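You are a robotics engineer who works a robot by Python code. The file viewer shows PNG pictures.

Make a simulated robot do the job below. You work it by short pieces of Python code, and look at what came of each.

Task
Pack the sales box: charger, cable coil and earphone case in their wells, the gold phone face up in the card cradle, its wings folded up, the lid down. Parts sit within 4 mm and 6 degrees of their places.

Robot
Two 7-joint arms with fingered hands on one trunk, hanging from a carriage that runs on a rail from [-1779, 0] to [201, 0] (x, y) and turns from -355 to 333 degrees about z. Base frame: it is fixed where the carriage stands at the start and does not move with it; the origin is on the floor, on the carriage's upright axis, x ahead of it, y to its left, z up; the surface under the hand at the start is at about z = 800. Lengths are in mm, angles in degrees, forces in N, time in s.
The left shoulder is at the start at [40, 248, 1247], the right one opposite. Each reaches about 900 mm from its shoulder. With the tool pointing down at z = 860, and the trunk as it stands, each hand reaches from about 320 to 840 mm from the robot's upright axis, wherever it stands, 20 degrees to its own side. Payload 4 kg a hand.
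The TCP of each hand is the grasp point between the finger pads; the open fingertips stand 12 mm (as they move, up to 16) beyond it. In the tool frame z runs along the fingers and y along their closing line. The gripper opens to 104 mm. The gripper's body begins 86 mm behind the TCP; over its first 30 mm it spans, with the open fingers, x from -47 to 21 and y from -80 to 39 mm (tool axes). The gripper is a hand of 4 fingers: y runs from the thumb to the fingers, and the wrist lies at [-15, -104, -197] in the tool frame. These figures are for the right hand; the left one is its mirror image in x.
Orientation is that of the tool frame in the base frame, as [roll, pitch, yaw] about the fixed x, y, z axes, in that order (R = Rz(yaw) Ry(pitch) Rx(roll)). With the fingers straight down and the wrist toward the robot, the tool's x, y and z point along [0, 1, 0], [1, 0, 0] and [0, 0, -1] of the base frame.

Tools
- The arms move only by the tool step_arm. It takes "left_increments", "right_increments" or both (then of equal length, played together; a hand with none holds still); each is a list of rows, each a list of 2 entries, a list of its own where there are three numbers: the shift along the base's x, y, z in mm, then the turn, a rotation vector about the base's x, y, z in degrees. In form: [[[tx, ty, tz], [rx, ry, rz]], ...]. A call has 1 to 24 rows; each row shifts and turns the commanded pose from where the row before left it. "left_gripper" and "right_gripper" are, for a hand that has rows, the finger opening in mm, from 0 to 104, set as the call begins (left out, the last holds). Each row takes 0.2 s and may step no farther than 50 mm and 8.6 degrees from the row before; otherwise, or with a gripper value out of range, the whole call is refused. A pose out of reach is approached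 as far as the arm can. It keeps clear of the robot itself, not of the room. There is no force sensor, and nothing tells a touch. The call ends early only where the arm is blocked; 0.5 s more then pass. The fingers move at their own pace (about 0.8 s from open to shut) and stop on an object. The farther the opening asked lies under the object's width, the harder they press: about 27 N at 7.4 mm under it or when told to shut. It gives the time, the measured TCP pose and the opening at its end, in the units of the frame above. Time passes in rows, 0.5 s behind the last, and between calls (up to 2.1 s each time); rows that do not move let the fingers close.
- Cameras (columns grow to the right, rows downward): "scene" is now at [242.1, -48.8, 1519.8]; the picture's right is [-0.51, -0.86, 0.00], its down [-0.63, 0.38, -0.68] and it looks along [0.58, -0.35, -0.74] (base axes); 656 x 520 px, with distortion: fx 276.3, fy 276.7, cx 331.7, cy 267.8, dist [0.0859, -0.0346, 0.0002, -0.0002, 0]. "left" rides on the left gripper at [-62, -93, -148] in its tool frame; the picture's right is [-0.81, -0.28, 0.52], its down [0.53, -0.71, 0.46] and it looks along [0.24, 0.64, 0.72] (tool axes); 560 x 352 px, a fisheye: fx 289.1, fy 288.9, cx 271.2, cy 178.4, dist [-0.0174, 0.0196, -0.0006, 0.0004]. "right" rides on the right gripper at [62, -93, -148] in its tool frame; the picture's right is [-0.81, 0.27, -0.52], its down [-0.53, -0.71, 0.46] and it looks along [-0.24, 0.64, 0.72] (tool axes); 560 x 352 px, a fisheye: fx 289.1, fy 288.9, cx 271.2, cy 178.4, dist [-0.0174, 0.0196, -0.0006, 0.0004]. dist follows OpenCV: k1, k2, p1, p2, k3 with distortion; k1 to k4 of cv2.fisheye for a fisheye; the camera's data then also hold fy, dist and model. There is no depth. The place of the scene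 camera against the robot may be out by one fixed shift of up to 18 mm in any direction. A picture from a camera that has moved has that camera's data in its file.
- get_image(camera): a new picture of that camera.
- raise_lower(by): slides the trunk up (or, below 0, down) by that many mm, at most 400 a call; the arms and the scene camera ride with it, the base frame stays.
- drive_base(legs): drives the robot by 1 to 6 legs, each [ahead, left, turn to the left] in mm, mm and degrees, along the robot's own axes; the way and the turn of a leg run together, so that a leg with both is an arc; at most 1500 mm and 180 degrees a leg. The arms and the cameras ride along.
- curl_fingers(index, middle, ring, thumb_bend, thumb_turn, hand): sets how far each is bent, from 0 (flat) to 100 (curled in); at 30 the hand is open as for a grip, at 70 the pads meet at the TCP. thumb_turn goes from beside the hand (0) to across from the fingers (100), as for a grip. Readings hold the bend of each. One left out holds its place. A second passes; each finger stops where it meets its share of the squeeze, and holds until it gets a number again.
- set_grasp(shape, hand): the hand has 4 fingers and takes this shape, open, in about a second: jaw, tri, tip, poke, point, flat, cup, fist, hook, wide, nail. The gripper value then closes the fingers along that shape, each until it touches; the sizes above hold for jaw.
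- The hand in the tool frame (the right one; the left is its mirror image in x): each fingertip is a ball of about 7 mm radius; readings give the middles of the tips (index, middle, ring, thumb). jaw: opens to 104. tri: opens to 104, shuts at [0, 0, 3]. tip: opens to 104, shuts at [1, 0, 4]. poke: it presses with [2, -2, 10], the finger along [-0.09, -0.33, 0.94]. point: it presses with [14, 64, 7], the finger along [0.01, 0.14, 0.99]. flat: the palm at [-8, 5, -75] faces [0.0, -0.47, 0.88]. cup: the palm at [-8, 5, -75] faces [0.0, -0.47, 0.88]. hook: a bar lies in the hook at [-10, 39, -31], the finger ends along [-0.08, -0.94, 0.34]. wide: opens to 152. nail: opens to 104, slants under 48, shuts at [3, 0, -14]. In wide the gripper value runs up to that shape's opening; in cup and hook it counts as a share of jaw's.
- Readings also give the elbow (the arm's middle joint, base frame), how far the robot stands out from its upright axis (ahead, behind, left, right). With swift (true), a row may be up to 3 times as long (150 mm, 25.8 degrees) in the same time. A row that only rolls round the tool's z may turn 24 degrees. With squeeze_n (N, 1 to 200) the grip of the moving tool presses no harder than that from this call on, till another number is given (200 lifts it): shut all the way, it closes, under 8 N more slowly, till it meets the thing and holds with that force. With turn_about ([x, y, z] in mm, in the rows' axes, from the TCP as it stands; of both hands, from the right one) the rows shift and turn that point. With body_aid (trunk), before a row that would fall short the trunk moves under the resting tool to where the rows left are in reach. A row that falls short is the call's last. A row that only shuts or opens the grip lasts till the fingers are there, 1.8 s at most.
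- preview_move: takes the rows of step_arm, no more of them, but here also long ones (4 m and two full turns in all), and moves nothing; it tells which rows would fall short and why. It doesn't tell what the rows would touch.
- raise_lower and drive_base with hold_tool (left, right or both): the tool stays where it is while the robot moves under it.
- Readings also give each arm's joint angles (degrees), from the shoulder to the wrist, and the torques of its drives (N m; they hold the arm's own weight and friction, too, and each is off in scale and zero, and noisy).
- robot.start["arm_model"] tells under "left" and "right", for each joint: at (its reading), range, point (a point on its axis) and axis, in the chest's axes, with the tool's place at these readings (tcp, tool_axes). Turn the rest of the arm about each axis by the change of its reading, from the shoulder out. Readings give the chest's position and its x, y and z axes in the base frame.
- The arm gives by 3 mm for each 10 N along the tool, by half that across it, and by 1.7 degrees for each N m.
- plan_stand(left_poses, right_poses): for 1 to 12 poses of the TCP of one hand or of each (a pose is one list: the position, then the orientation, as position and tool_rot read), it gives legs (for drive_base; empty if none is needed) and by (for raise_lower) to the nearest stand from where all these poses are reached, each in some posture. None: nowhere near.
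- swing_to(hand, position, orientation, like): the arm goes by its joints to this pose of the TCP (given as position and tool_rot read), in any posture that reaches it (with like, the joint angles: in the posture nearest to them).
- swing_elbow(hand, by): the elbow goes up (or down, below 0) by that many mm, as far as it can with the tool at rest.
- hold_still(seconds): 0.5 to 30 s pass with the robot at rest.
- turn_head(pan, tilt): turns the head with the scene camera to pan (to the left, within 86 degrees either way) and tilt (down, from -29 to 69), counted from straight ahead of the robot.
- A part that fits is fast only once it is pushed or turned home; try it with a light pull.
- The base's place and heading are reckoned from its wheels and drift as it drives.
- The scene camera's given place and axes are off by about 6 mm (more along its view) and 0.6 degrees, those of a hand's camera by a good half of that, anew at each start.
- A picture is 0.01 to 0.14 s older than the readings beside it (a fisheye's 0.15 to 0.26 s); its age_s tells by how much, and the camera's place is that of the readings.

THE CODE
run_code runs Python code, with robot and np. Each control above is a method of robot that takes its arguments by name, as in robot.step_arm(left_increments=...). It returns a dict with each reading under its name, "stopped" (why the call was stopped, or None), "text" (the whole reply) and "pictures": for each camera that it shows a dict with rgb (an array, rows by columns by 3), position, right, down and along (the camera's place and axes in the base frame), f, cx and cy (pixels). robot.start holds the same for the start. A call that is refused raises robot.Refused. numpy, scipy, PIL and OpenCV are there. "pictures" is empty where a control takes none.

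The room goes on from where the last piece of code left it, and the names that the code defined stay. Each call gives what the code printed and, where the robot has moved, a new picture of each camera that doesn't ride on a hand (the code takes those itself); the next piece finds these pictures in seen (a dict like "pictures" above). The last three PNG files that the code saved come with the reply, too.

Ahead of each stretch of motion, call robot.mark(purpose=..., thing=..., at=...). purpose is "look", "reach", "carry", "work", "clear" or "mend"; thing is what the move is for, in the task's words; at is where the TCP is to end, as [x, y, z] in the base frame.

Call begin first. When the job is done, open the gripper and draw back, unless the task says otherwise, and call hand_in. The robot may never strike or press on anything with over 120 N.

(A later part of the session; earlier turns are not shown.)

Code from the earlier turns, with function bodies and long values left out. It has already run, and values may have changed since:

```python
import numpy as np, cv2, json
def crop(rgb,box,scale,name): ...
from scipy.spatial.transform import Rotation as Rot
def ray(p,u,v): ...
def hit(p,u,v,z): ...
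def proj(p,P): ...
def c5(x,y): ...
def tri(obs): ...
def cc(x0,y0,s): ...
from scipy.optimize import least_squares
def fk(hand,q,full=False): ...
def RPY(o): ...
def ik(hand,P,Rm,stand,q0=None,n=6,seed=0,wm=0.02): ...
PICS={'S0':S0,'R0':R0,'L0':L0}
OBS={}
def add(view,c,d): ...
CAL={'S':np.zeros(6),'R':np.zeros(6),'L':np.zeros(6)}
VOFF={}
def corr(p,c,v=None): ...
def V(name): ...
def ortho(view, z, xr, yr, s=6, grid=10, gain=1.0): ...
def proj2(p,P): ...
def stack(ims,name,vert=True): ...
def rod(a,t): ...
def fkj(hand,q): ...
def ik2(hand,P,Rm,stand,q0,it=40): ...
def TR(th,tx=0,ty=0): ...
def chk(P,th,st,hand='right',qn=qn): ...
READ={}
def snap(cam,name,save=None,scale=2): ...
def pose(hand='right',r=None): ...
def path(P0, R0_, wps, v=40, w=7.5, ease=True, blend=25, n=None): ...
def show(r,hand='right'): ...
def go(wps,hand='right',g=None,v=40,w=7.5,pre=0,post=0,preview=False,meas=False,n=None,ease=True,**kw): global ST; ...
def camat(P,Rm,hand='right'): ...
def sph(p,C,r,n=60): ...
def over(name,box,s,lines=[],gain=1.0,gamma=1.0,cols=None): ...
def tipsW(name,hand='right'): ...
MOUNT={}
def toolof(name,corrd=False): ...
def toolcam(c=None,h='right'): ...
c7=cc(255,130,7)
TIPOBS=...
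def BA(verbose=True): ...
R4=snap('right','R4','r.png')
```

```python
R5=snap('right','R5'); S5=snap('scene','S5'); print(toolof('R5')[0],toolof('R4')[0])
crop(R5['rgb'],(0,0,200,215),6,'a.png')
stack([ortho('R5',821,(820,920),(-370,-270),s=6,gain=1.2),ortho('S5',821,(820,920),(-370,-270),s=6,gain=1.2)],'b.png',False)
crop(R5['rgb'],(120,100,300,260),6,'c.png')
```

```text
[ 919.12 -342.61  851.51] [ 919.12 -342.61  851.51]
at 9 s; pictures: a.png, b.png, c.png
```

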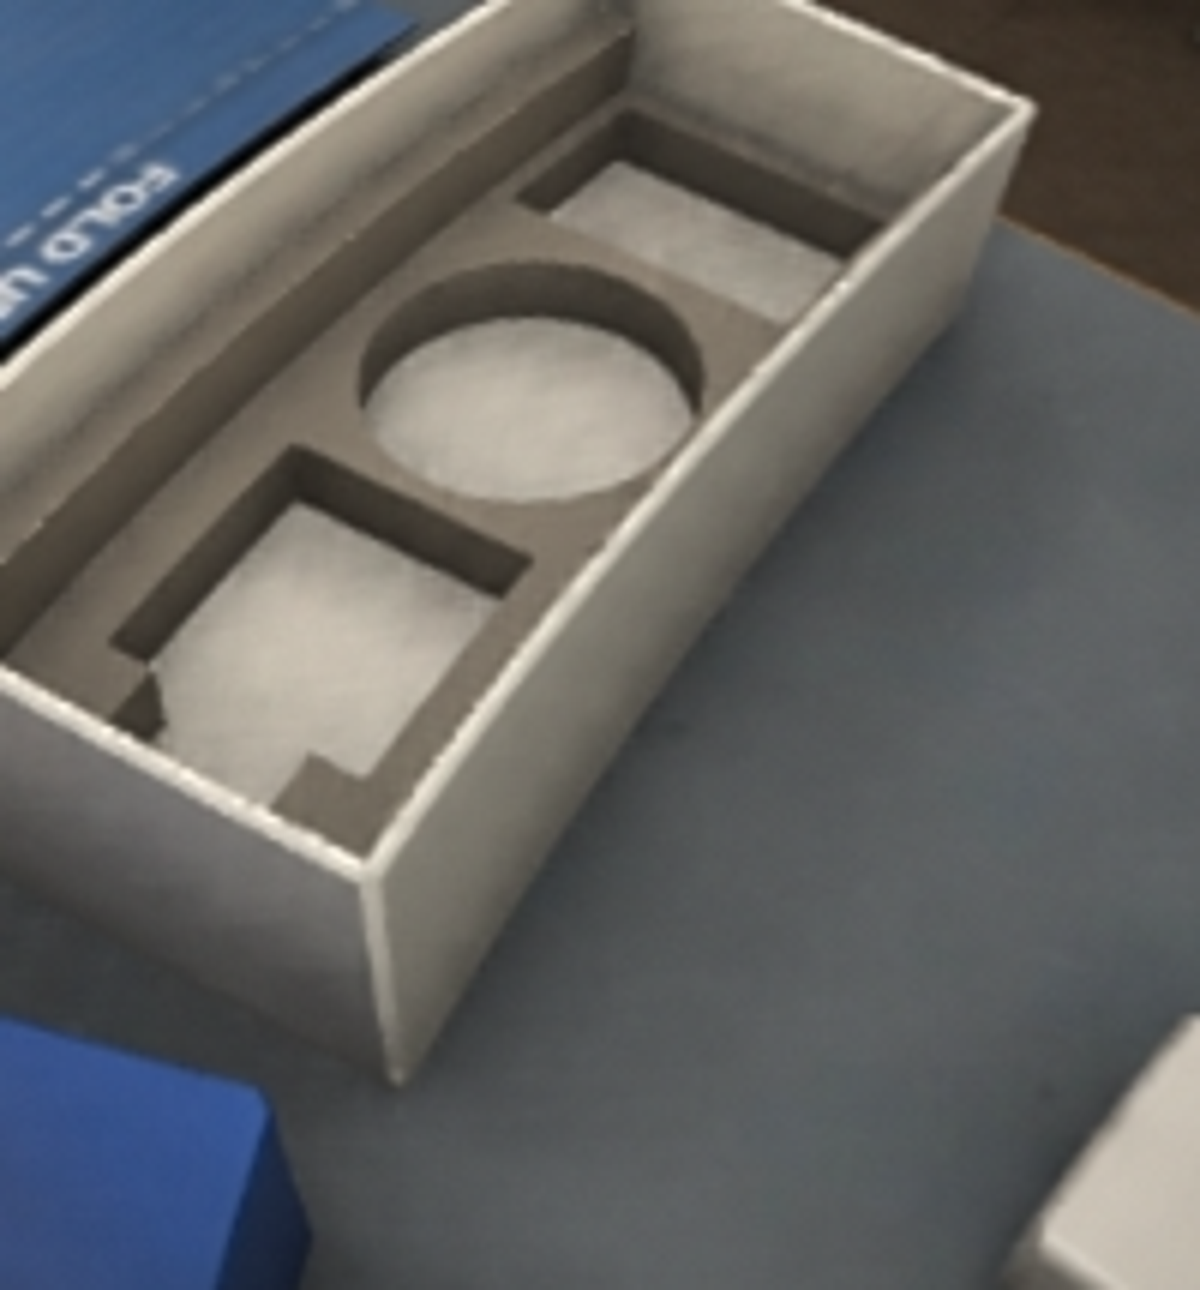

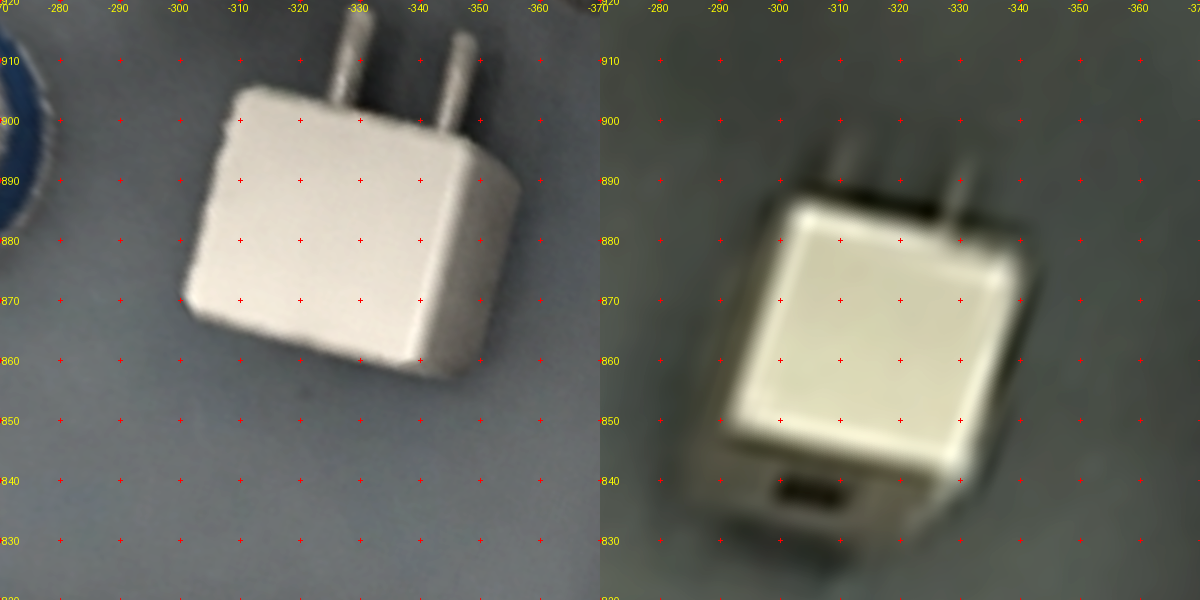

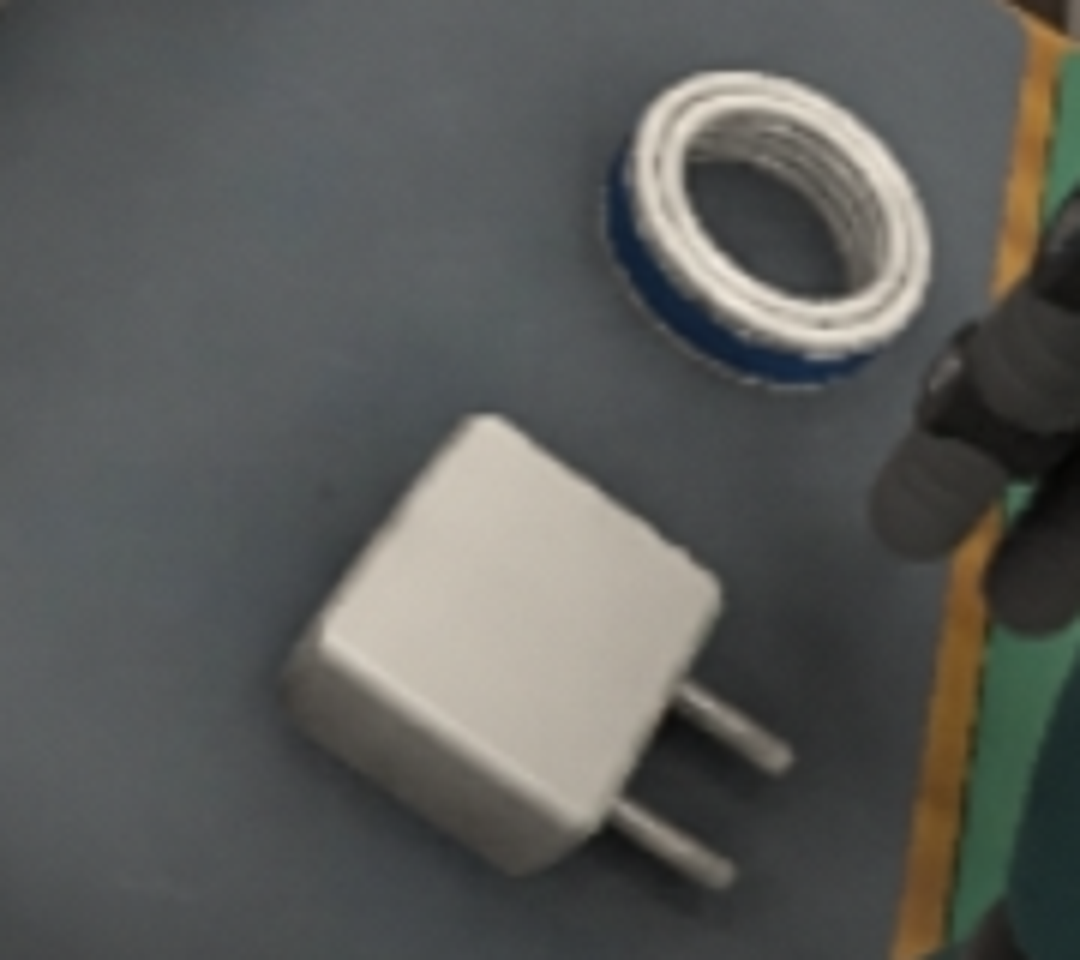

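```python
ST=robot.hold_still(seconds=0.6); show(ST)
R5=snap('right','R5'); S5=snap('scene','S5'); print(toolof('R5')[0],toolof('R4')[0])
crop(R5['rgb'],(0,0,200,215),6,'a.png')
stack([ortho('R5',821,(810,910),(-360,-260),s=6,gain=1.2),ortho('S5',821,(810,910),(-360,-260),s=6,gain=1.2)],'b.png',False)
crop(R5['rgb'],(120,100,300,260),6,'c.png')
```

```text
t 9.8 stopped None P [918.9, -343.0, 851.9] R [-179.8, 0.1, 170.1] open 55.1 
 tips [[7.2, 35.1, 3.8], [-9.2, 34.7, 3.6], [-24.7, -7.5, -54.7], [0.2, -36.0, 2.9]] bend [48.0, 49.0, 95.0, 49.0, 100.0] 
 q [50.8, 49.8, -36.0, 31.3, 96.7, -80.7, -94.2] tq [13.14, 9.99, 4.67, 4.43, 0.59, 0.05, 0.04] elbow [579.6, -379.4, 1123.1] chest [198.3, 0.4, 1247.6]
[ 918.7  -342.5   851.55] [ 919.12 -342.61  851.51]
at 10 s; pictures: scene, a.png, b.png, c.png
```

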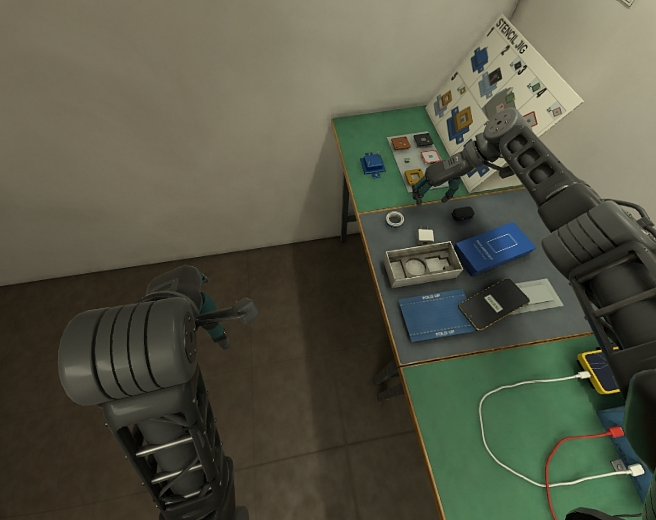

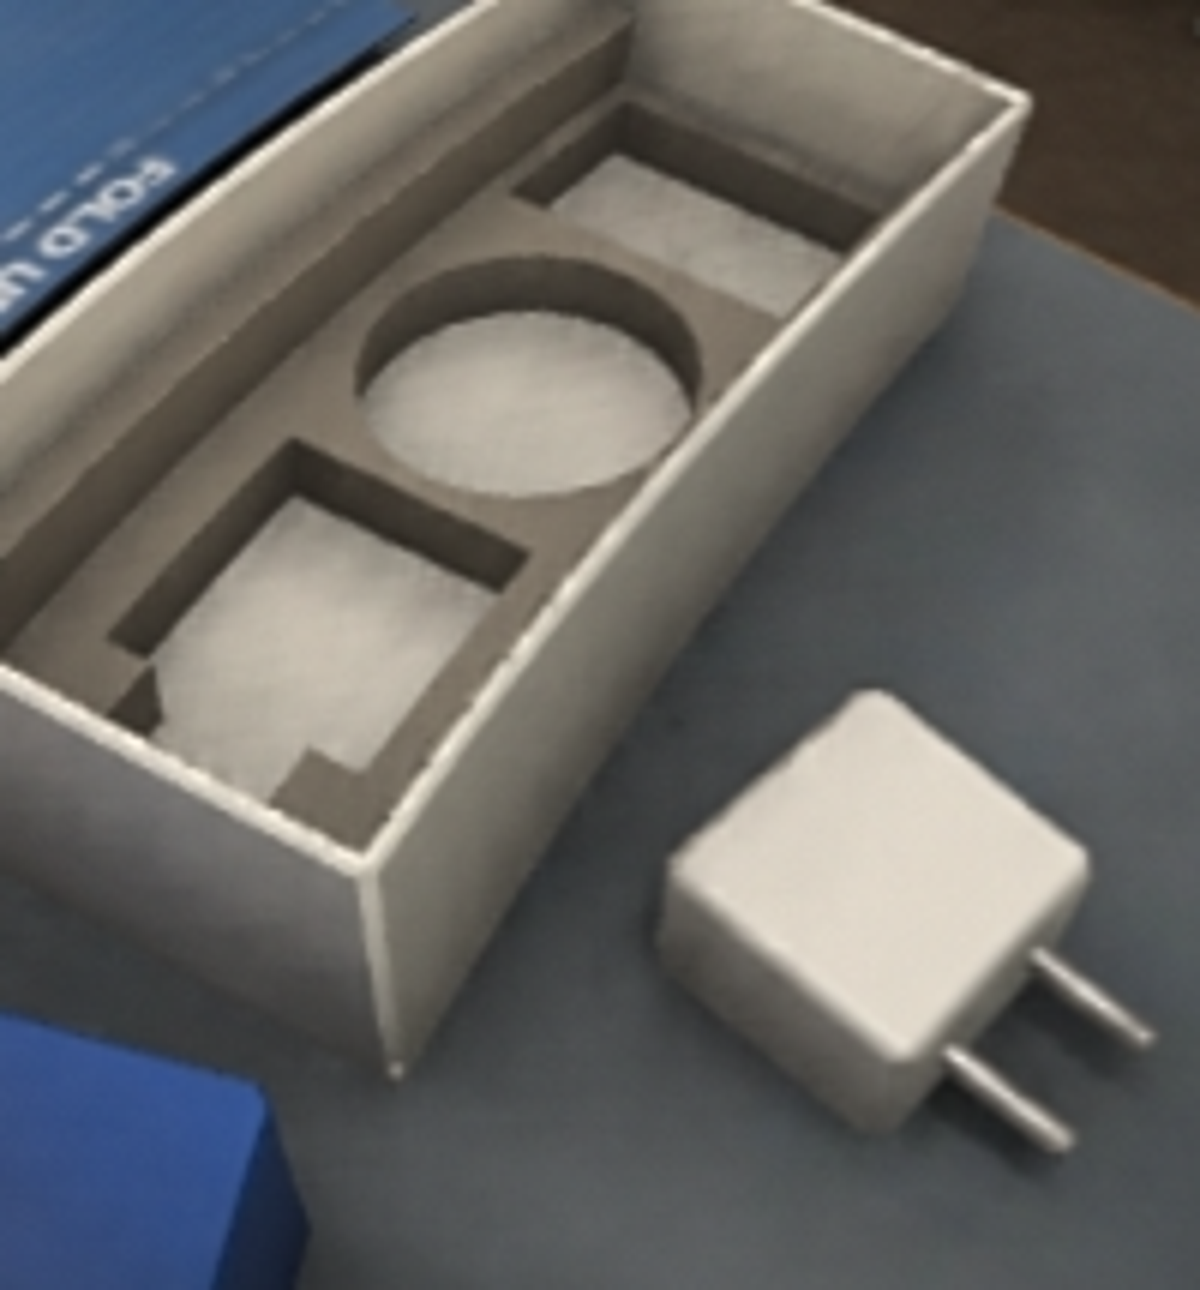

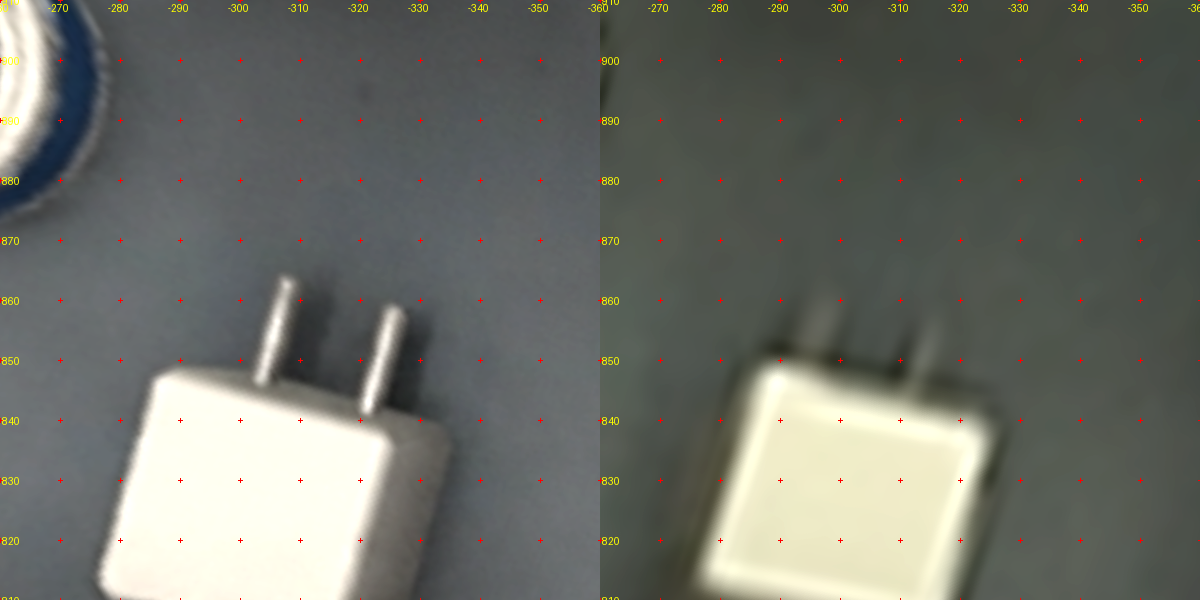

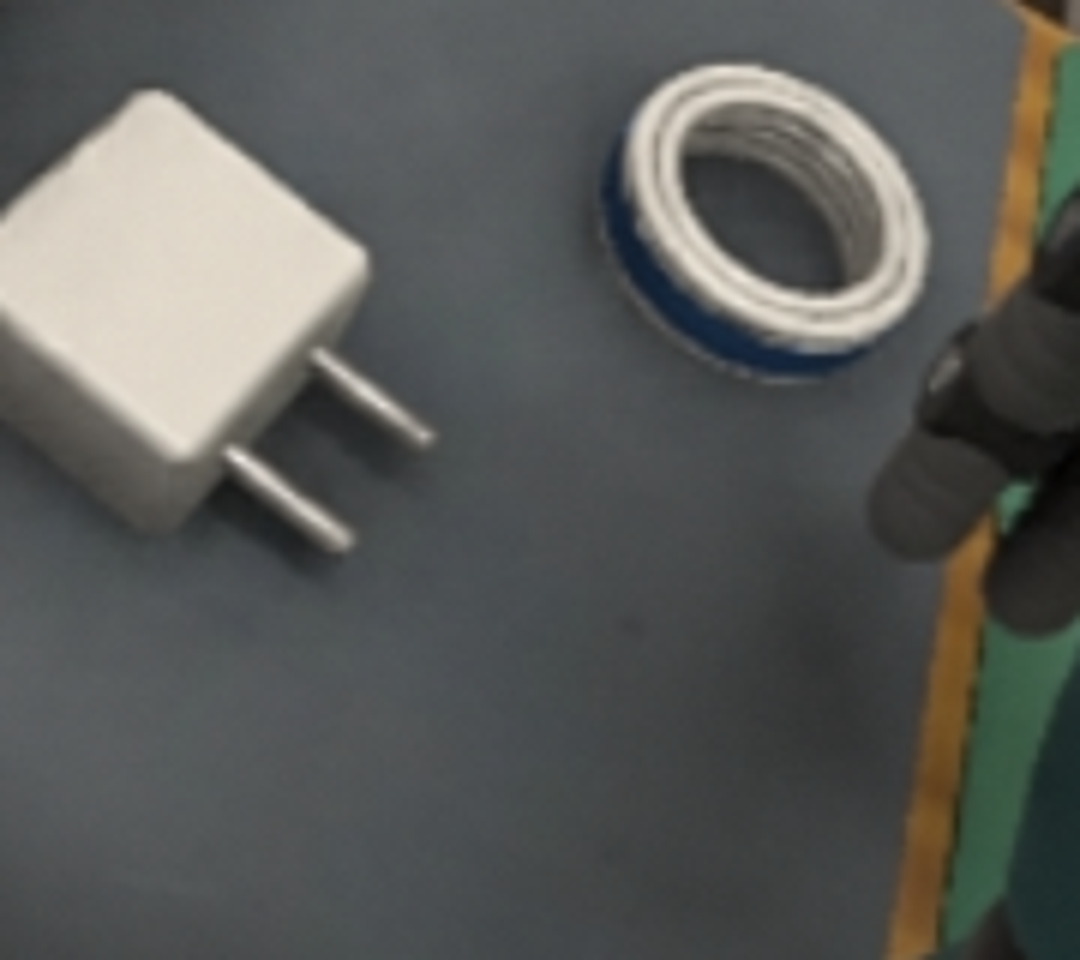

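```python
add('R5',cc(0,0,6),dict(b1=(1022,99),b2=(367,864),b2b=(397,1082),w1=(530,552),w5=(296,437),w6=(106,637),w7=(155,657),w3=(310,749),w2=(363,772),k3=(510,192),k2=(626,100),w5f=(298,497),k2f=(620,154),c1=(413,14),l1=(262,1087)))
add('R3',cc(10,105,6),dict(k2=(427,209),k2f=(424,238),w5f=(392,789)))
add('R5',cc(120,100,6),dict(coil=(777,201)))
for k in('w2','w3'):
    OBS[k].pop('R1');OBS[k].pop('L1')
OBS['w5'].pop('R1');OBS['w5'].pop('L1');OBS['w4'].pop('R2')
X=BA(['b1','b2','b3','b4','b4b','c1','c2','c4','coil','w1','w2','w3','w4','w5','w6','w7','k2','k3','w5f','k2f','l1'])
for t,uv in TIPOBS: print(np.array(uv)-proj(toolcam(),t)[0])
p=V('R5'); b=X['b2']; d=ray(p,*cc(0,0,6)(397,1082)); t=np.dot(b[:2]-p['position'][:2],d[:2])/np.dot(d[:2],d[:2]); print('b2 foot',p['position']+t*d)
stack([ortho('R5',822,(790,870),(-345,-265),s=7),ortho('S5',822,(790,870),(-345,-265),s=7)],'b.png',False)
```

```text
{'S': array([ 3.37, -0.16, 19.06, -0.52, -0.02,  0.32]), 'R': array([-1.53,  2.47, -2.63, -0.07,  0.12, -0.21]), 'L': array([ 0.23, -0.28, -5.42,  0.57,  0.29, -0.32])} sdR [0.86 0.77 1.76 0.12 0.16 0.15]
[[-1.29  0.27 -0.04]
 [ 0.01  0.45 -0.11]]
{'R2': array([-0.01, -0.37, -0.1 , -0.11,  0.01,  0.08]), 'R3': array([-0.46,  3.17,  0.06,  0.22,  0.06, -0.23]), 'R5': array([ 0.58, -0.87,  0.02, -0.01, -0.06,  0.07])}
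b1 [ 777.3 -173.8  847.9] [1.  0.9 1.4] {'S0': 0.4, 'R0': 0.2, 'L0': 0.4, 'R1': 0.1, 'L1': 0.2, 'S1': 0.1, 'R3': 0.2, 'R2': 0.5, 'R5': 0.6}
b2 [ 777.5 -348.7  848.4] [1.1 1.  1.3] {'S0': 0.4, 'R0': 0.3, 'L0': 0.3, 'R1': 0.4, 'L1': 0.3, 'S1': 0.4, 'R3': 0.1, 'R2': 0.4, 'R5': 0.0}
b3 [ 692.7 -348.2  847.8] [1.2 1.1 1.4] {'S0': 0.3, 'R0': 0.3, 'L0': 0.4, 'R1': 0.6, 'L1': 0.1, 'S1': 0.3, 'R3': 0.0}
b4 [ 692.9 -173.4  847. ] [1.1 1.  1.4] {'S0': 0.3, 'R0': 0.4, 'L0': 0.1, 'R1': 0.5, 'L1': 0.5, 'S1': 0.2, 'R3': 0.4, 'R2': 0.1}
b4b [ 691.8 -172.6  803.7] [1.2 1.  1.7] {'S0': 0.3, 'R0': 0.7, 'L0': 0.8, 'R1': 0.4, 'L1': 0.3, 'S1': 0.4}
c1 [ 653.8 -176.7  814.5] [1.1 1.  1.4] {'S0': 0.2, 'R0': 0.1, 'L0': 0.4, 'R1': 0.4, 'L1': 0.5, 'S1': 0.4, 'R3': 0.5, 'R2': 0.3, 'R5': 0.1}
c2 [ 652.6 -345.1  814.6] [1.4 1.2 1.8] {'S0': 0.4, 'R0': 0.3, 'L0': 0.1, 'R1': 0.3, 'S1': 0.3}
c4 [ 546.7 -176.7  813.4] [1.2 1.2 1.6] {'S0': 0.2, 'R0': 0.3, 'L0': 0.1, 'R1': 0.1, 'L1': 0.3, 'S1': 0.3, 'R2': 0.3}
l1 [ 775.3 -369.   834.2] [1.1 1.1 1.4] {'S0': 0.3, 'R0': 0.4, 'L0': 0.5, 'R1': 0.2, 'L1': 0.2, 'S1': 0.5, 'R2': 0.3, 'R3': 0.6, 'R5': 0.3}
coil [ 900.  -239.5  816.3] [1.  1.1 1.5] {'S0': 0.4, 'R0': 0.4, 'L0': 0.3, 'R1': 0.1, 'L1': 0.1, 'S1': 0.5, 'R2': 0.2, 'R3': 0.4, 'R5': 0.2}
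k3 [ 706.8 -215.8  817.9] [1.1 1.  1.4] {'R3': 0.6, 'R2': 0.5, 'R5': 0.3}
w4 [ 763.4 -216.3  818.8] [1.1 1.  1.5] {'R3': 0.2, 'R1': 0.6, 'L1': 0.5}
w1 [ 756.8 -280.4  818.2] [1.1 1.  1.4] {'R3': 0.3, 'R2': 0.4, 'R1': 0.3, 'L1': 0.2, 'R5': 0.2}
w5 [ 713.5 -279.9  817.3] [1.1 1.  1.4] {'R3': 0.3, 'R2': 0.6, 'R5': 0.5}
w2 [ 756.5 -321.1  816.4] [1.1 1.1 1.5] {'R3': 0.0, 'R5': 0.0}
w3 [ 748.7 -322.1  817.2] [1.1 1.1 1.5] {'R3': 0.1, 'R5': 0.1}
w6 [ 713.5 -321.6  817.3] [1.2 1.  1.4] {'R3': 0.3, 'R2': 0.4, 'R5': 0.1}
w7 [ 722.4 -321.7  818.5] [1.2 1.1 1.5] {'R3': 0.7, 'R2': 1.1, 'R5': 0.3}
k2 [ 707.  -180.6  818.2] [1.1 1.4 1.7] {'R5': 0.0, 'R3': 0.0}
w5f [ 713.  -278.7  804. ] [1.2 1.1 1.5] {'R5': 0.0, 'R3': 0.0}
k2f [ 705.8 -176.9  803.6] [1.1 1.4 1.7] {'R5': 0.2, 'R3': 0.2}
[-1.36 -0.51]
[0.07 0.52]
[ 1.35 -0.22]
[-0.1   0.52]
[ 0.54 -0.66]
[-0.17 -0.  ]
b2 foot [ 777.52 -348.68  801.26]
at 10 s; pictures: b.png
```

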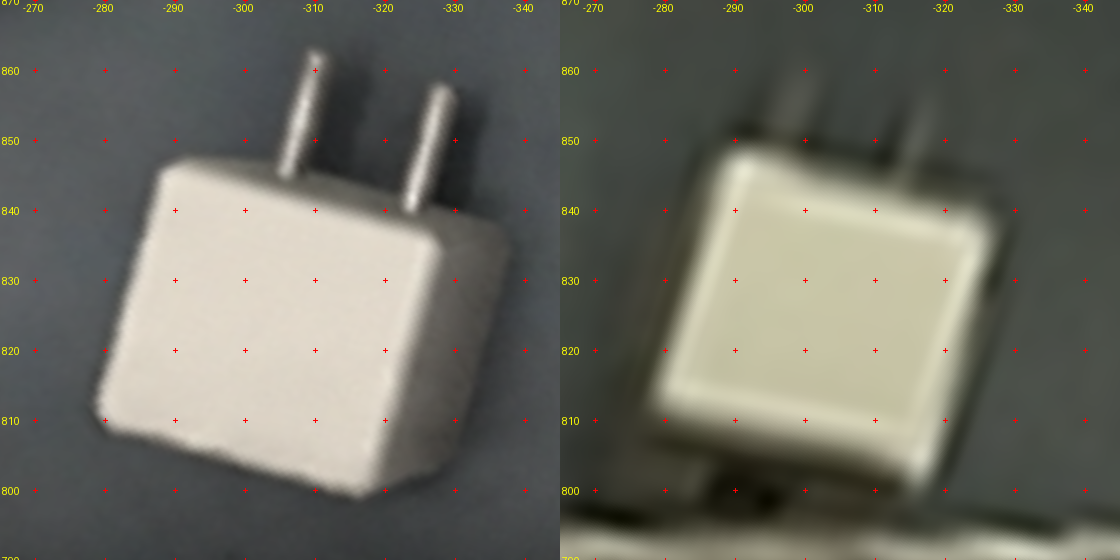

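```python
LOOSE={'R3'}
def BA(verbose=True):
    names=[n for n in OBS if len(OBS[n])>=2]; views=sorted({v for n in names for v in OBS[n]})
    X0=np.array([tri([(V(v),uv) for v,uv in OBS[n].items()])[0] for n in names])
    byv={v:([i for i,n in enumerate(names) if v in OBS[n]],np.array([OBS[n][v] for n in names if v in OBS[n]])) for v in views}
    nv=len(views); TT=np.array([t for t,_ in TIPOBS]); TU=np.array([u for _,u in TIPOBS])
    def voff(v,vo,so):
        o=vo.copy()
        if v[1:] in('0','1'):
            s_=so[int(v[1:])]; d=np.array(PICS[v]['position'])-[198,0,0]; a=np.radians(s_[2])
            o=o+[s_[0]-a*d[1],s_[1]+a*d[0],0,0,0,s_[2]]
        return o
    def f(x):
        cal=dict(zip('SRL',x[:18].reshape(3,6))); so=x[18:24].reshape(2,3); vo=x[24:24+6*nv].reshape(nv,6); X=x[24+6*nv:].reshape(-1,3); res=[]
        for k,v in enumerate(views):
            idx,uv=byv[v]; res.append(((proj2(corr(PICS[v],cal[v[0]],voff(v,vo[k],so)),X[idx])-uv)/0.35).ravel())
            res.append(vo[k]/np.array([.7,.7,.7,.13,.13,.13])/(6 if v in LOOSE else 1))
        res+= [((proj(toolcam(cal['R']),TT)-TU)/2.0).ravel(),(so/[2,2,.25]).ravel(),cal['S']/[9,9,10,.5,.5,.5],cal['R']/[2,2,2.5,.25,.25,.25],cal['L']/[2,2,2.5,.25,.25,.25]]
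        return np.concatenate(res)
    x0=np.r_[CAL['S'],CAL['R'],CAL['L'],np.zeros(6+6*nv),X0.ravel()]
    s_=least_squares(f,x0,loss='soft_l1',f_scale=2); x=s_.x; so=x[18:24].reshape(2,3)
    for k,c in zip('SRL',x[:18].reshape(3,6)): CAL[k]=c
    for k,v in enumerate(views): VOFF[v]=voff(v,x[24+6*k:30+6*k],so)
    X=dict(zip(names,x[24+6*nv:].reshape(-1,3)))
    sd=np.sqrt(np.diag(np.linalg.pinv(s_.jac.T@s_.jac)))
    print(CAL,'sdR',sd[6:12]); print(so); print({v:VOFF[v] for v in views if v[1:] not in ('0','1')})
    for i,n in enumerate(names):
        if verbose is True or n in verbose: print(n,X[n].round(1),sd[24+6*nv+3*i:][:3].round(1),{v:round(float(np.linalg.norm(proj2(V(v),X[n])[0]-uv)),1) for v,uv in OBS[n].items()})
    return X
X=BA(['b1','b2','b3','b4','b4b','c1','coil','w1','w2','w5','w6','k2','k3','w5f','l1','h1','h2','h3','h4'])
def vert(view,uv,xy):
    p=V(view); d=ray(p,*uv); t=np.dot(np.array(xy[:2])-p['position'][:2],d[:2])/np.dot(d[:2],d[:2]); return p['position']+t*d
zt=vert('R5',cc(0,0,6)(397,1082),X['b2'])[2]; print('table',zt)
c6=cc(0,0,6)
for zz in(822,824,826): print(zz,[hit(V('R5'),*c6(*a),zz) for a in[(872,680),(1096,858),(900,1068),(662,866)]],hit(V('R5'),*c6(880,1138),zt))
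```

```text
{'S': array([ 3.6 , -0.8 , 19.54, -0.64, -0.09,  0.31]), 'R': array([-0.79,  2.44, -1.88, -0.08, -0.11, -0.19]), 'L': array([ 0.02, -0.83, -5.79,  0.36,  0.19, -0.19])} sdR [0.82 0.77 1.69 0.13 0.16 0.16]
[[-0.98  0.84 -0.08]
 [ 0.06  1.   -0.15]]
{'R2': array([-0.11, -0.04, -0.11, -0.05,  0.02,  0.08]), 'R3': array([-2.05,  3.93, -0.59,  0.37, -0.09, -0.46]), 'R5': array([ 0.28, -0.28,  0.01,  0.05, -0.03,  0.04])}
b1 [ 776.8 -172.4  847.5] [1.1 1.  1.5] {'S0': 0.3, 'R0': 0.2, 'L0': 0.4, 'R1': 0.1, 'L1': 0.2, 'S1': 0.1, 'R3': 0.2, 'R2': 0.4, 'R5': 0.4}
b2 [ 776.9 -347.2  847.5] [1.2 1.1 1.5] {'S0': 0.5, 'R0': 0.3, 'L0': 0.3, 'R1': 0.4, 'L1': 0.3, 'S1': 0.4, 'R3': 0.2, 'R2': 0.3, 'R5': 0.2}
b3 [ 692.  -346.6  847.4] [1.3 1.1 1.5] {'S0': 0.2, 'R0': 0.3, 'L0': 0.3, 'R1': 0.6, 'L1': 0.1, 'S1': 0.3, 'R3': 0.1}
b4 [ 692.4 -172.   846.9] [1.2 1.  1.5] {'S0': 0.3, 'R0': 0.4, 'L0': 0.1, 'R1': 0.5, 'L1': 0.5, 'S1': 0.1, 'R3': 0.3, 'R2': 0.2}
b4b [ 691.2 -171.1  803.6] [1.3 1.1 1.9] {'S0': 0.3, 'R0': 0.7, 'L0': 0.8, 'R1': 0.4, 'L1': 0.3, 'S1': 0.4}
c1 [ 653.1 -175.3  814.6] [1.2 1.1 1.6] {'S0': 0.2, 'R0': 0.1, 'L0': 0.4, 'R1': 0.4, 'L1': 0.5, 'S1': 0.4, 'R3': 0.8, 'R2': 0.2, 'R5': 0.2}
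l1 [ 774.7 -367.5  833.1] [1.2 1.1 1.5] {'S0': 0.3, 'R0': 0.3, 'L0': 0.5, 'R1': 0.2, 'L1': 0.2, 'S1': 0.5, 'R2': 0.4, 'R3': 0.4, 'R5': 0.3}
coil [ 899.7 -238.   815.3] [1.2 1.1 1.7] {'S0': 0.4, 'R0': 0.4, 'L0': 0.3, 'R1': 0.1, 'L1': 0.2, 'S1': 0.5, 'R2': 0.3, 'R3': 0.4, 'R5': 0.2}
h1 [ 934.9 -324.4  825. ] [1.9 1.4 2.3] {'R1': 0.1, 'L1': 0.1, 'S1': 0.2}
h2 [ 929.7 -363.5  823.5] [1.7 1.3 2.1] {'R1': 0.3, 'L1': 0.2, 'S1': 0.6, 'R3': 0.2}
h3 [ 891.8 -356.6  824.8] [1.5 1.2 2. ] {'R1': 0.5, 'L1': 0.2, 'S1': 0.5, 'R3': 0.3}
h4 [ 897.  -316.8  827.3] [1.8 1.3 2.2] {'R1': 0.1, 'L1': 0.2, 'S1': 0.4}
k3 [ 706.2 -214.4  817.7] [1.2 1.1 1.6] {'R3': 0.5, 'R2': 0.4, 'R5': 0.2}
w1 [ 756.2 -278.9  817.6] [1.2 1.  1.5] {'R3': 0.3, 'R2': 0.4, 'R1': 0.3, 'L1': 0.2, 'R5': 0.2}
w5 [ 712.8 -278.3  817. ] [1.2 1.1 1.6] {'R3': 0.3, 'R2': 0.6, 'R5': 0.4}
w2 [ 755.7 -319.5  815.4] [1.2 1.1 1.6] {'R3': 0.0, 'R5': 0.0}
w6 [ 712.7 -320.1  816.8] [1.3 1.1 1.5] {'R3': 0.3, 'R2': 0.3, 'R5': 0.2}
k2 [ 706.5 -179.3  818.3] [1.2 1.4 1.9] {'R5': 0.1, 'R3': 0.1}
w5f [ 712.2 -277.1  803.5] [1.3 1.1 1.7] {'R5': 0.1, 'R3': 0.1}
table 800.2012520220992
822 [array([ 809.21, -277.02,  822.  ]), array([ 846.94, -287.55,  822.  ]), array([ 835.5, -327.5,  822. ]), array([ 798.47, -316.63,  822.  ])] [ 836.15 -325.77  800.2 ]
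824 [array([ 809.56, -278.71,  824.  ]), array([ 846.87, -289.11,  824.  ]), array([ 835.56, -328.61,  824.  ]), array([ 798.95, -317.87,  824.  ])] [ 836.15 -325.77  800.2 ]
826 [array([ 809.92, -280.39,  826.  ]), array([ 846.81, -290.68,  826.  ]), array([ 835.62, -329.73,  826.  ]), array([ 799.42, -319.11,  826.  ])] [ 836.15 -325.77  800.2 ]
at 10 s; pictures: none, as the robot has not moved
```

```python
robot.mark(purpose='reach',thing='charger',at=[823,-304,823])
r=go([((835,-309,852),TR(75)),((823,-303.7,842),TR(74.3))],v=35,post=2)
R6=snap('right','R6','r.png'); crop(R6['rgb'],(0,0,330,330),4,'a.png')
print(toolof('R6')[0])
stack([ortho('R6',824.5,(790,870),(-345,-265),s=7),ortho('R5',824.5,(790,870),(-345,-265),s=7)],'b.png',False)
```

```text
t 11.3 stopped None P [822.7, -304.2, 842.5] R [-179.8, 0.1, 164.1] open 55.1 
 tips [[7.2, 35.1, 3.8], [-9.2, 34.7, 3.6], [-24.7, -7.5, -54.7], [0.2, -36.0, 2.9]] bend [48.0, 49.0, 95.0, 49.0, 100.0] 
 q [15.6, 71.2, -28.8, 78.5, 110.1, -58.1, -71.2] tq [8.09, 14.59, 8.91, 2.78, 0.57, 0.36, 0.0] elbow [478.0, -482.7, 1139.4] chest [198.3, 0.3, 1247.5]
[ 822.82 -304.42  841.33]
at 11 s; pictures: scene, r.png, a.png, b.png
```

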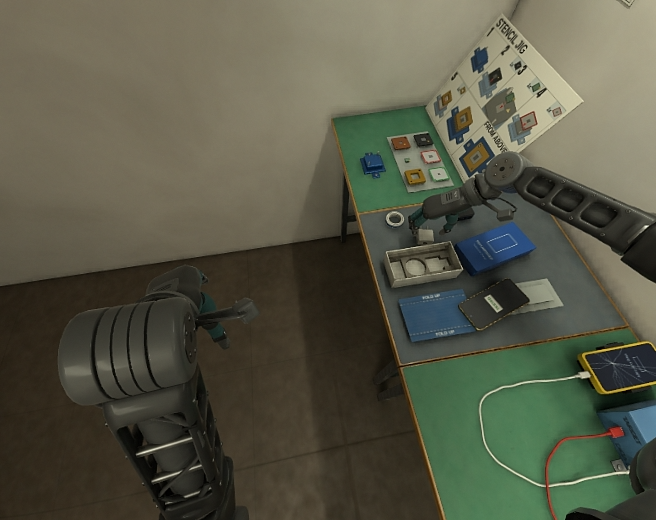

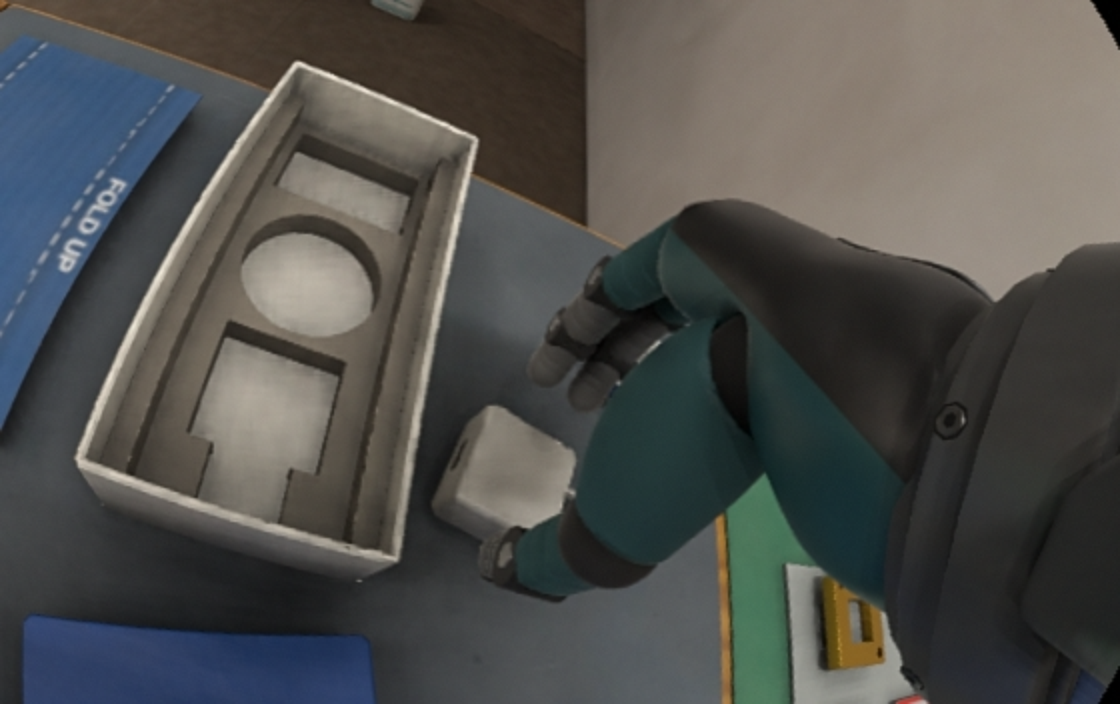

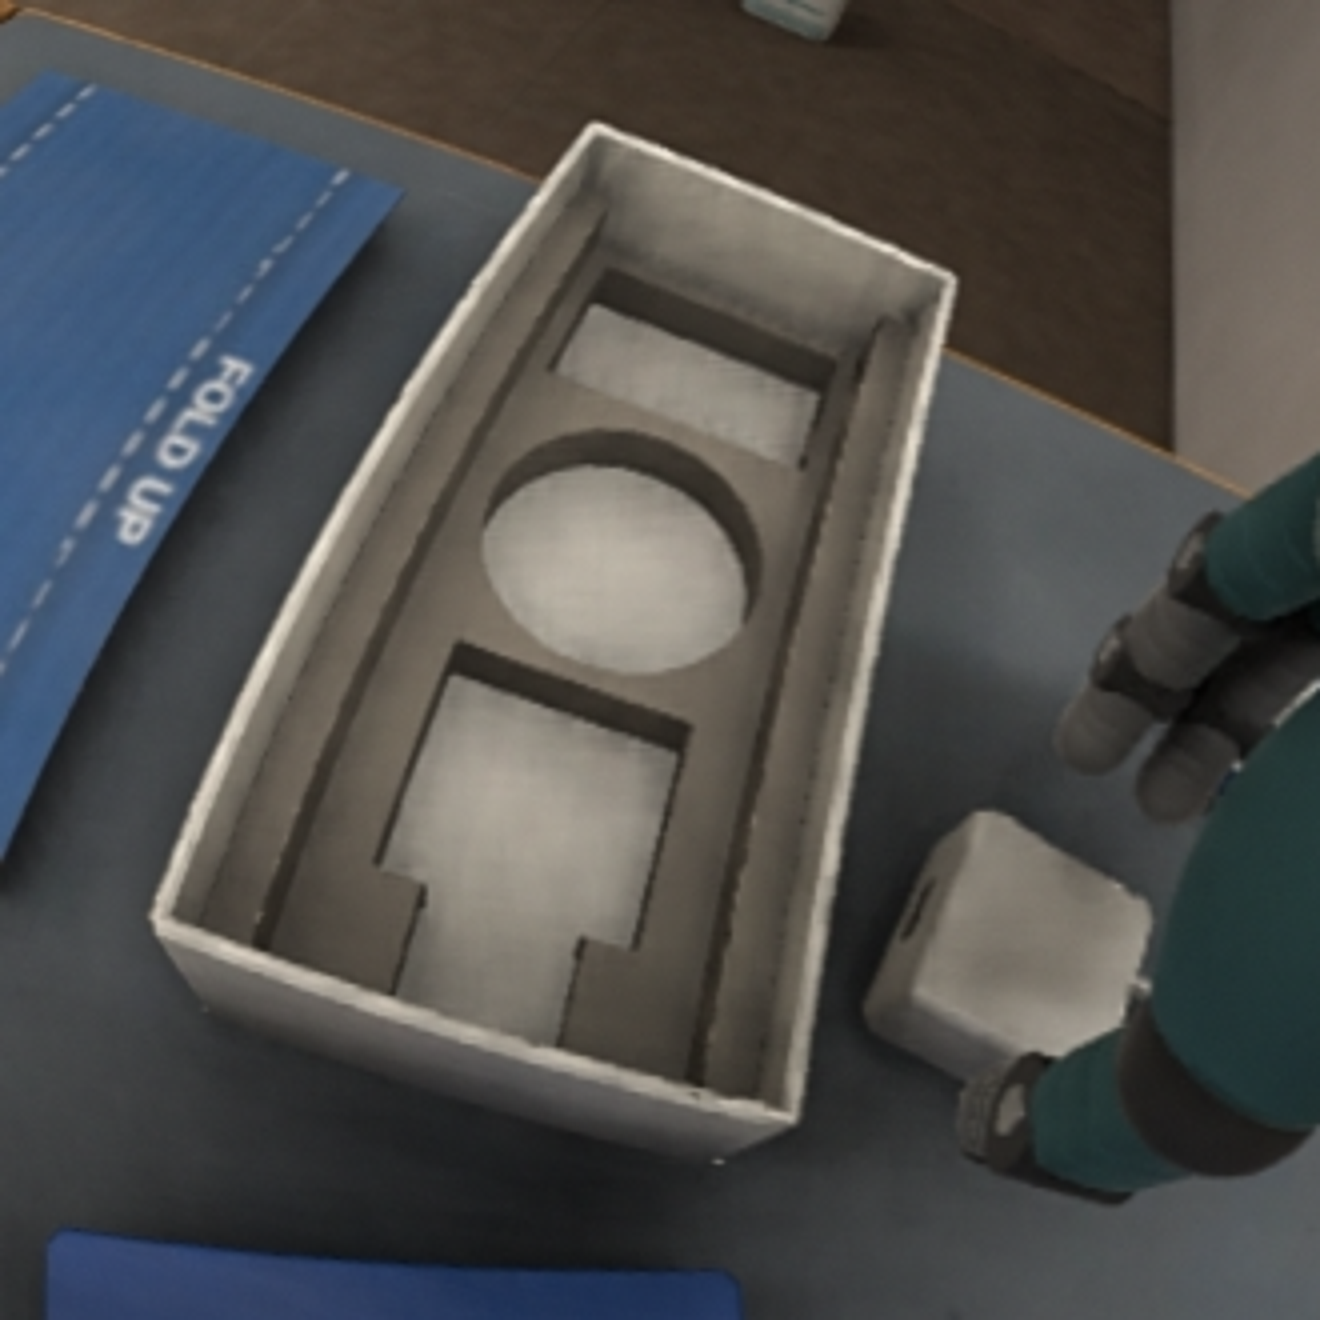

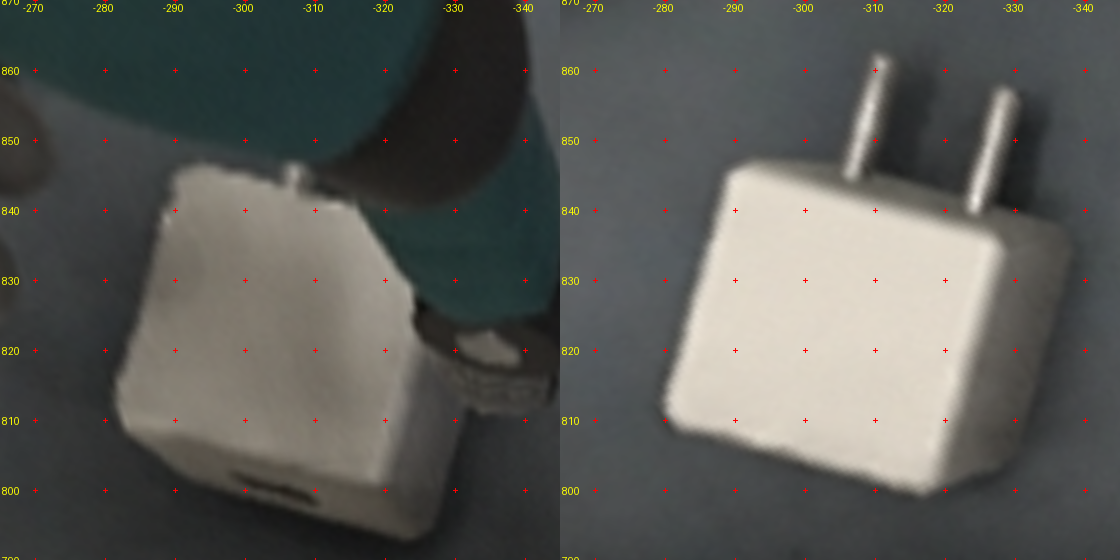

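```python
add('R6',cc(0,0,4),dict(b4=(596,128),b1=(951,281),b2=(795,1117),b3=(160,921),b2b=(719,1161),c1=(405,191),c4=(46,69),k2=(609,268),k2f=(590,303),k1=(839,362),k3=(549,370),w4=(804,470),w5=(459,640),w5f=(451,675),w1=(694,724),w2=(636,949),w3=(579,938),w6=(374,863),w7=(426,885),l1=(738,1272),l4=(50,1228),e1=(606,207),e2=(882,320)))
add('R5',cc(0,0,6),dict(e1=(632,14)));add('R3',cc(10,105,6),dict(k1=(731,248),e1=(406,132),e2=(763,208)))
X=BA(['b1','b2','b3','b4','b2b','c1','c4','coil','w1','w2','w3','w4','w5','w6','w7','k1','k2','k3','w5f','l1','l4','e1','e2'])
stack([ortho('R6',817,(685,785),(-355,-165),s=6,gain=1.3),ortho('R6',830,(685,785),(-355,-165),s=6,gain=1.3)],'a.png')
stack([ortho('R6',824.5,(790,870),(-345,-265),s=7),ortho('R5',824.5,(790,870),(-345,-265),s=7)],'b.png',False)
```

```text
{'S': array([ 2.29, -0.63, 20.32, -0.58,  0.03,  0.21]), 'R': array([-1.33,  2.27, -1.36, -0.09,  0.04, -0.32]), 'L': array([ 0.32, -0.72, -4.62,  0.4 ,  0.3 , -0.3 ])} sdR [0.79 0.75 1.55 0.12 0.14 0.16]
[[-0.55  0.8  -0.06]
 [ 0.49  0.81 -0.13]]
{'R2': array([ 0.  , -0.08, -0.32, -0.05,  0.03,  0.08]), 'R3': array([-0.99,  3.42, -0.52,  0.3 ,  0.04, -0.39]), 'R5': array([ 0.56, -0.48,  0.14, -0.03, -0.06,  0.04]), 'R6': array([-0.52,  0.26, -0.19,  0.13, -0.07,  0.01])}
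b1 [ 777.6 -173.2  846.8] [1.  0.9 1.4] {'S0': 0.4, 'R0': 0.2, 'L0': 0.5, 'R1': 0.2, 'L1': 0.2, 'S1': 0.1, 'R3': 0.3, 'R2': 0.4, 'R5': 0.6, 'R6': 0.4}
b2 [ 777.7 -347.7  847.6] [1.  1.  1.3] {'S0': 0.5, 'R0': 0.4, 'L0': 0.4, 'R1': 0.4, 'L1': 0.3, 'S1': 0.4, 'R3': 0.1, 'R2': 0.4, 'R5': 0.3, 'R6': 0.5}
b3 [ 693.4 -347.4  847.1] [1.1 1.  1.3] {'S0': 0.3, 'R0': 0.3, 'L0': 0.4, 'R1': 0.5, 'L1': 0.2, 'S1': 0.2, 'R3': 0.4, 'R6': 0.2}
b4 [ 693.5 -172.8  846.2] [1.  0.9 1.3] {'S0': 0.3, 'R0': 0.5, 'L0': 0.2, 'R1': 0.5, 'L1': 0.5, 'S1': 0.1, 'R3': 0.5, 'R2': 0.3, 'R6': 0.3}
c1 [ 654.3 -176.2  814. ] [1.  1.  1.4] {'S0': 0.2, 'R0': 0.1, 'L0': 0.4, 'R1': 0.4, 'L1': 0.5, 'S1': 0.5, 'R3': 0.6, 'R2': 0.1, 'R5': 0.4, 'R6': 0.4}
c4 [ 547.1 -176.1  813.7] [1.1 1.1 1.5] {'S0': 0.1, 'R0': 0.5, 'L0': 0.1, 'R1': 0.3, 'L1': 0.3, 'S1': 0.2, 'R2': 0.1, 'R6': 0.3}
l1 [ 775.9 -368.   833.7] [1.1 1.  1.4] {'S0': 0.4, 'R0': 0.4, 'L0': 0.6, 'R1': 0.3, 'L1': 0.4, 'S1': 0.6, 'R2': 0.2, 'R3': 0.1, 'R5': 0.5, 'R6': 1.0}
l4 [ 687.2 -386.7  833.8] [1.2 1.1 1.4] {'S0': 0.9, 'R0': 0.7, 'L0': 0.2, 'R1': 0.3, 'S1': 0.5, 'R6': 0.5}
coil [ 900.2 -238.6  815.5] [1.  1.  1.5] {'S0': 0.4, 'R0': 0.4, 'L0': 0.3, 'R1': 0.1, 'L1': 0.1, 'S1': 0.5, 'R2': 0.3, 'R3': 0.5, 'R5': 0.1}
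k3 [ 707.3 -215.1  817.3] [1.  1.  1.4] {'R3': 0.7, 'R2': 0.4, 'R5': 0.2, 'R6': 0.3}
w4 [ 763.9 -215.6  818.2] [1.  1.  1.4] {'R3': 0.3, 'R1': 0.7, 'L1': 0.4, 'R6': 0.2}
w1 [ 757.2 -279.6  817.6] [1.  1.  1.4] {'R3': 0.2, 'R2': 0.4, 'R1': 0.3, 'L1': 0.2, 'R5': 0.4, 'R6': 0.2}
w5 [ 713.9 -279.   816.6] [1.  1.  1.4] {'R3': 0.3, 'R2': 0.6, 'R5': 0.5, 'R6': 0.1}
w2 [ 756.9 -320.3  815.7] [1.  1.  1.4] {'R3': 0.2, 'R5': 0.0, 'R6': 0.1}
w3 [ 748.4 -321.   815.3] [1.1 1.  1.5] {'R3': 0.7, 'R5': 0.6, 'R6': 0.9}
w6 [ 713.7 -320.7  816.5] [1.1 1.  1.4] {'R3': 0.5, 'R2': 0.2, 'R5': 0.1, 'R6': 0.3}
w7 [ 722.6 -321.1  817.2] [1.1 1.  1.5] {'R3': 0.5, 'R2': 0.8, 'R5': 0.9, 'R6': 0.5}
b2b [ 778.7 -348.2  802.5] [1.1 1.  1.6] {'R5': 0.6, 'R6': 0.5}
k2 [ 707.7 -180.3  817.9] [1.  1.3 1.6] {'R5': 0.3, 'R3': 0.1, 'R6': 0.2}
w5f [ 713.2 -277.9  802.8] [1.  1.  1.6] {'R5': 0.3, 'R3': 0.2, 'R6': 0.4}
k1 [ 764.3 -180.2  818.2] [1.  1.7 2. ] {'R6': 0.2, 'R3': 0.2}
e1 [ 701.7 -173.9  829.6] [1.1 1.5 1.8] {'R6': 1.0, 'R5': 0.7, 'R3': 0.7}
e2 [ 767.4 -184.1  837.2] [1.  1.5 1.8] {'R6': 0.0, 'R3': 0.0}
at 11 s; pictures: a.png, b.png
```

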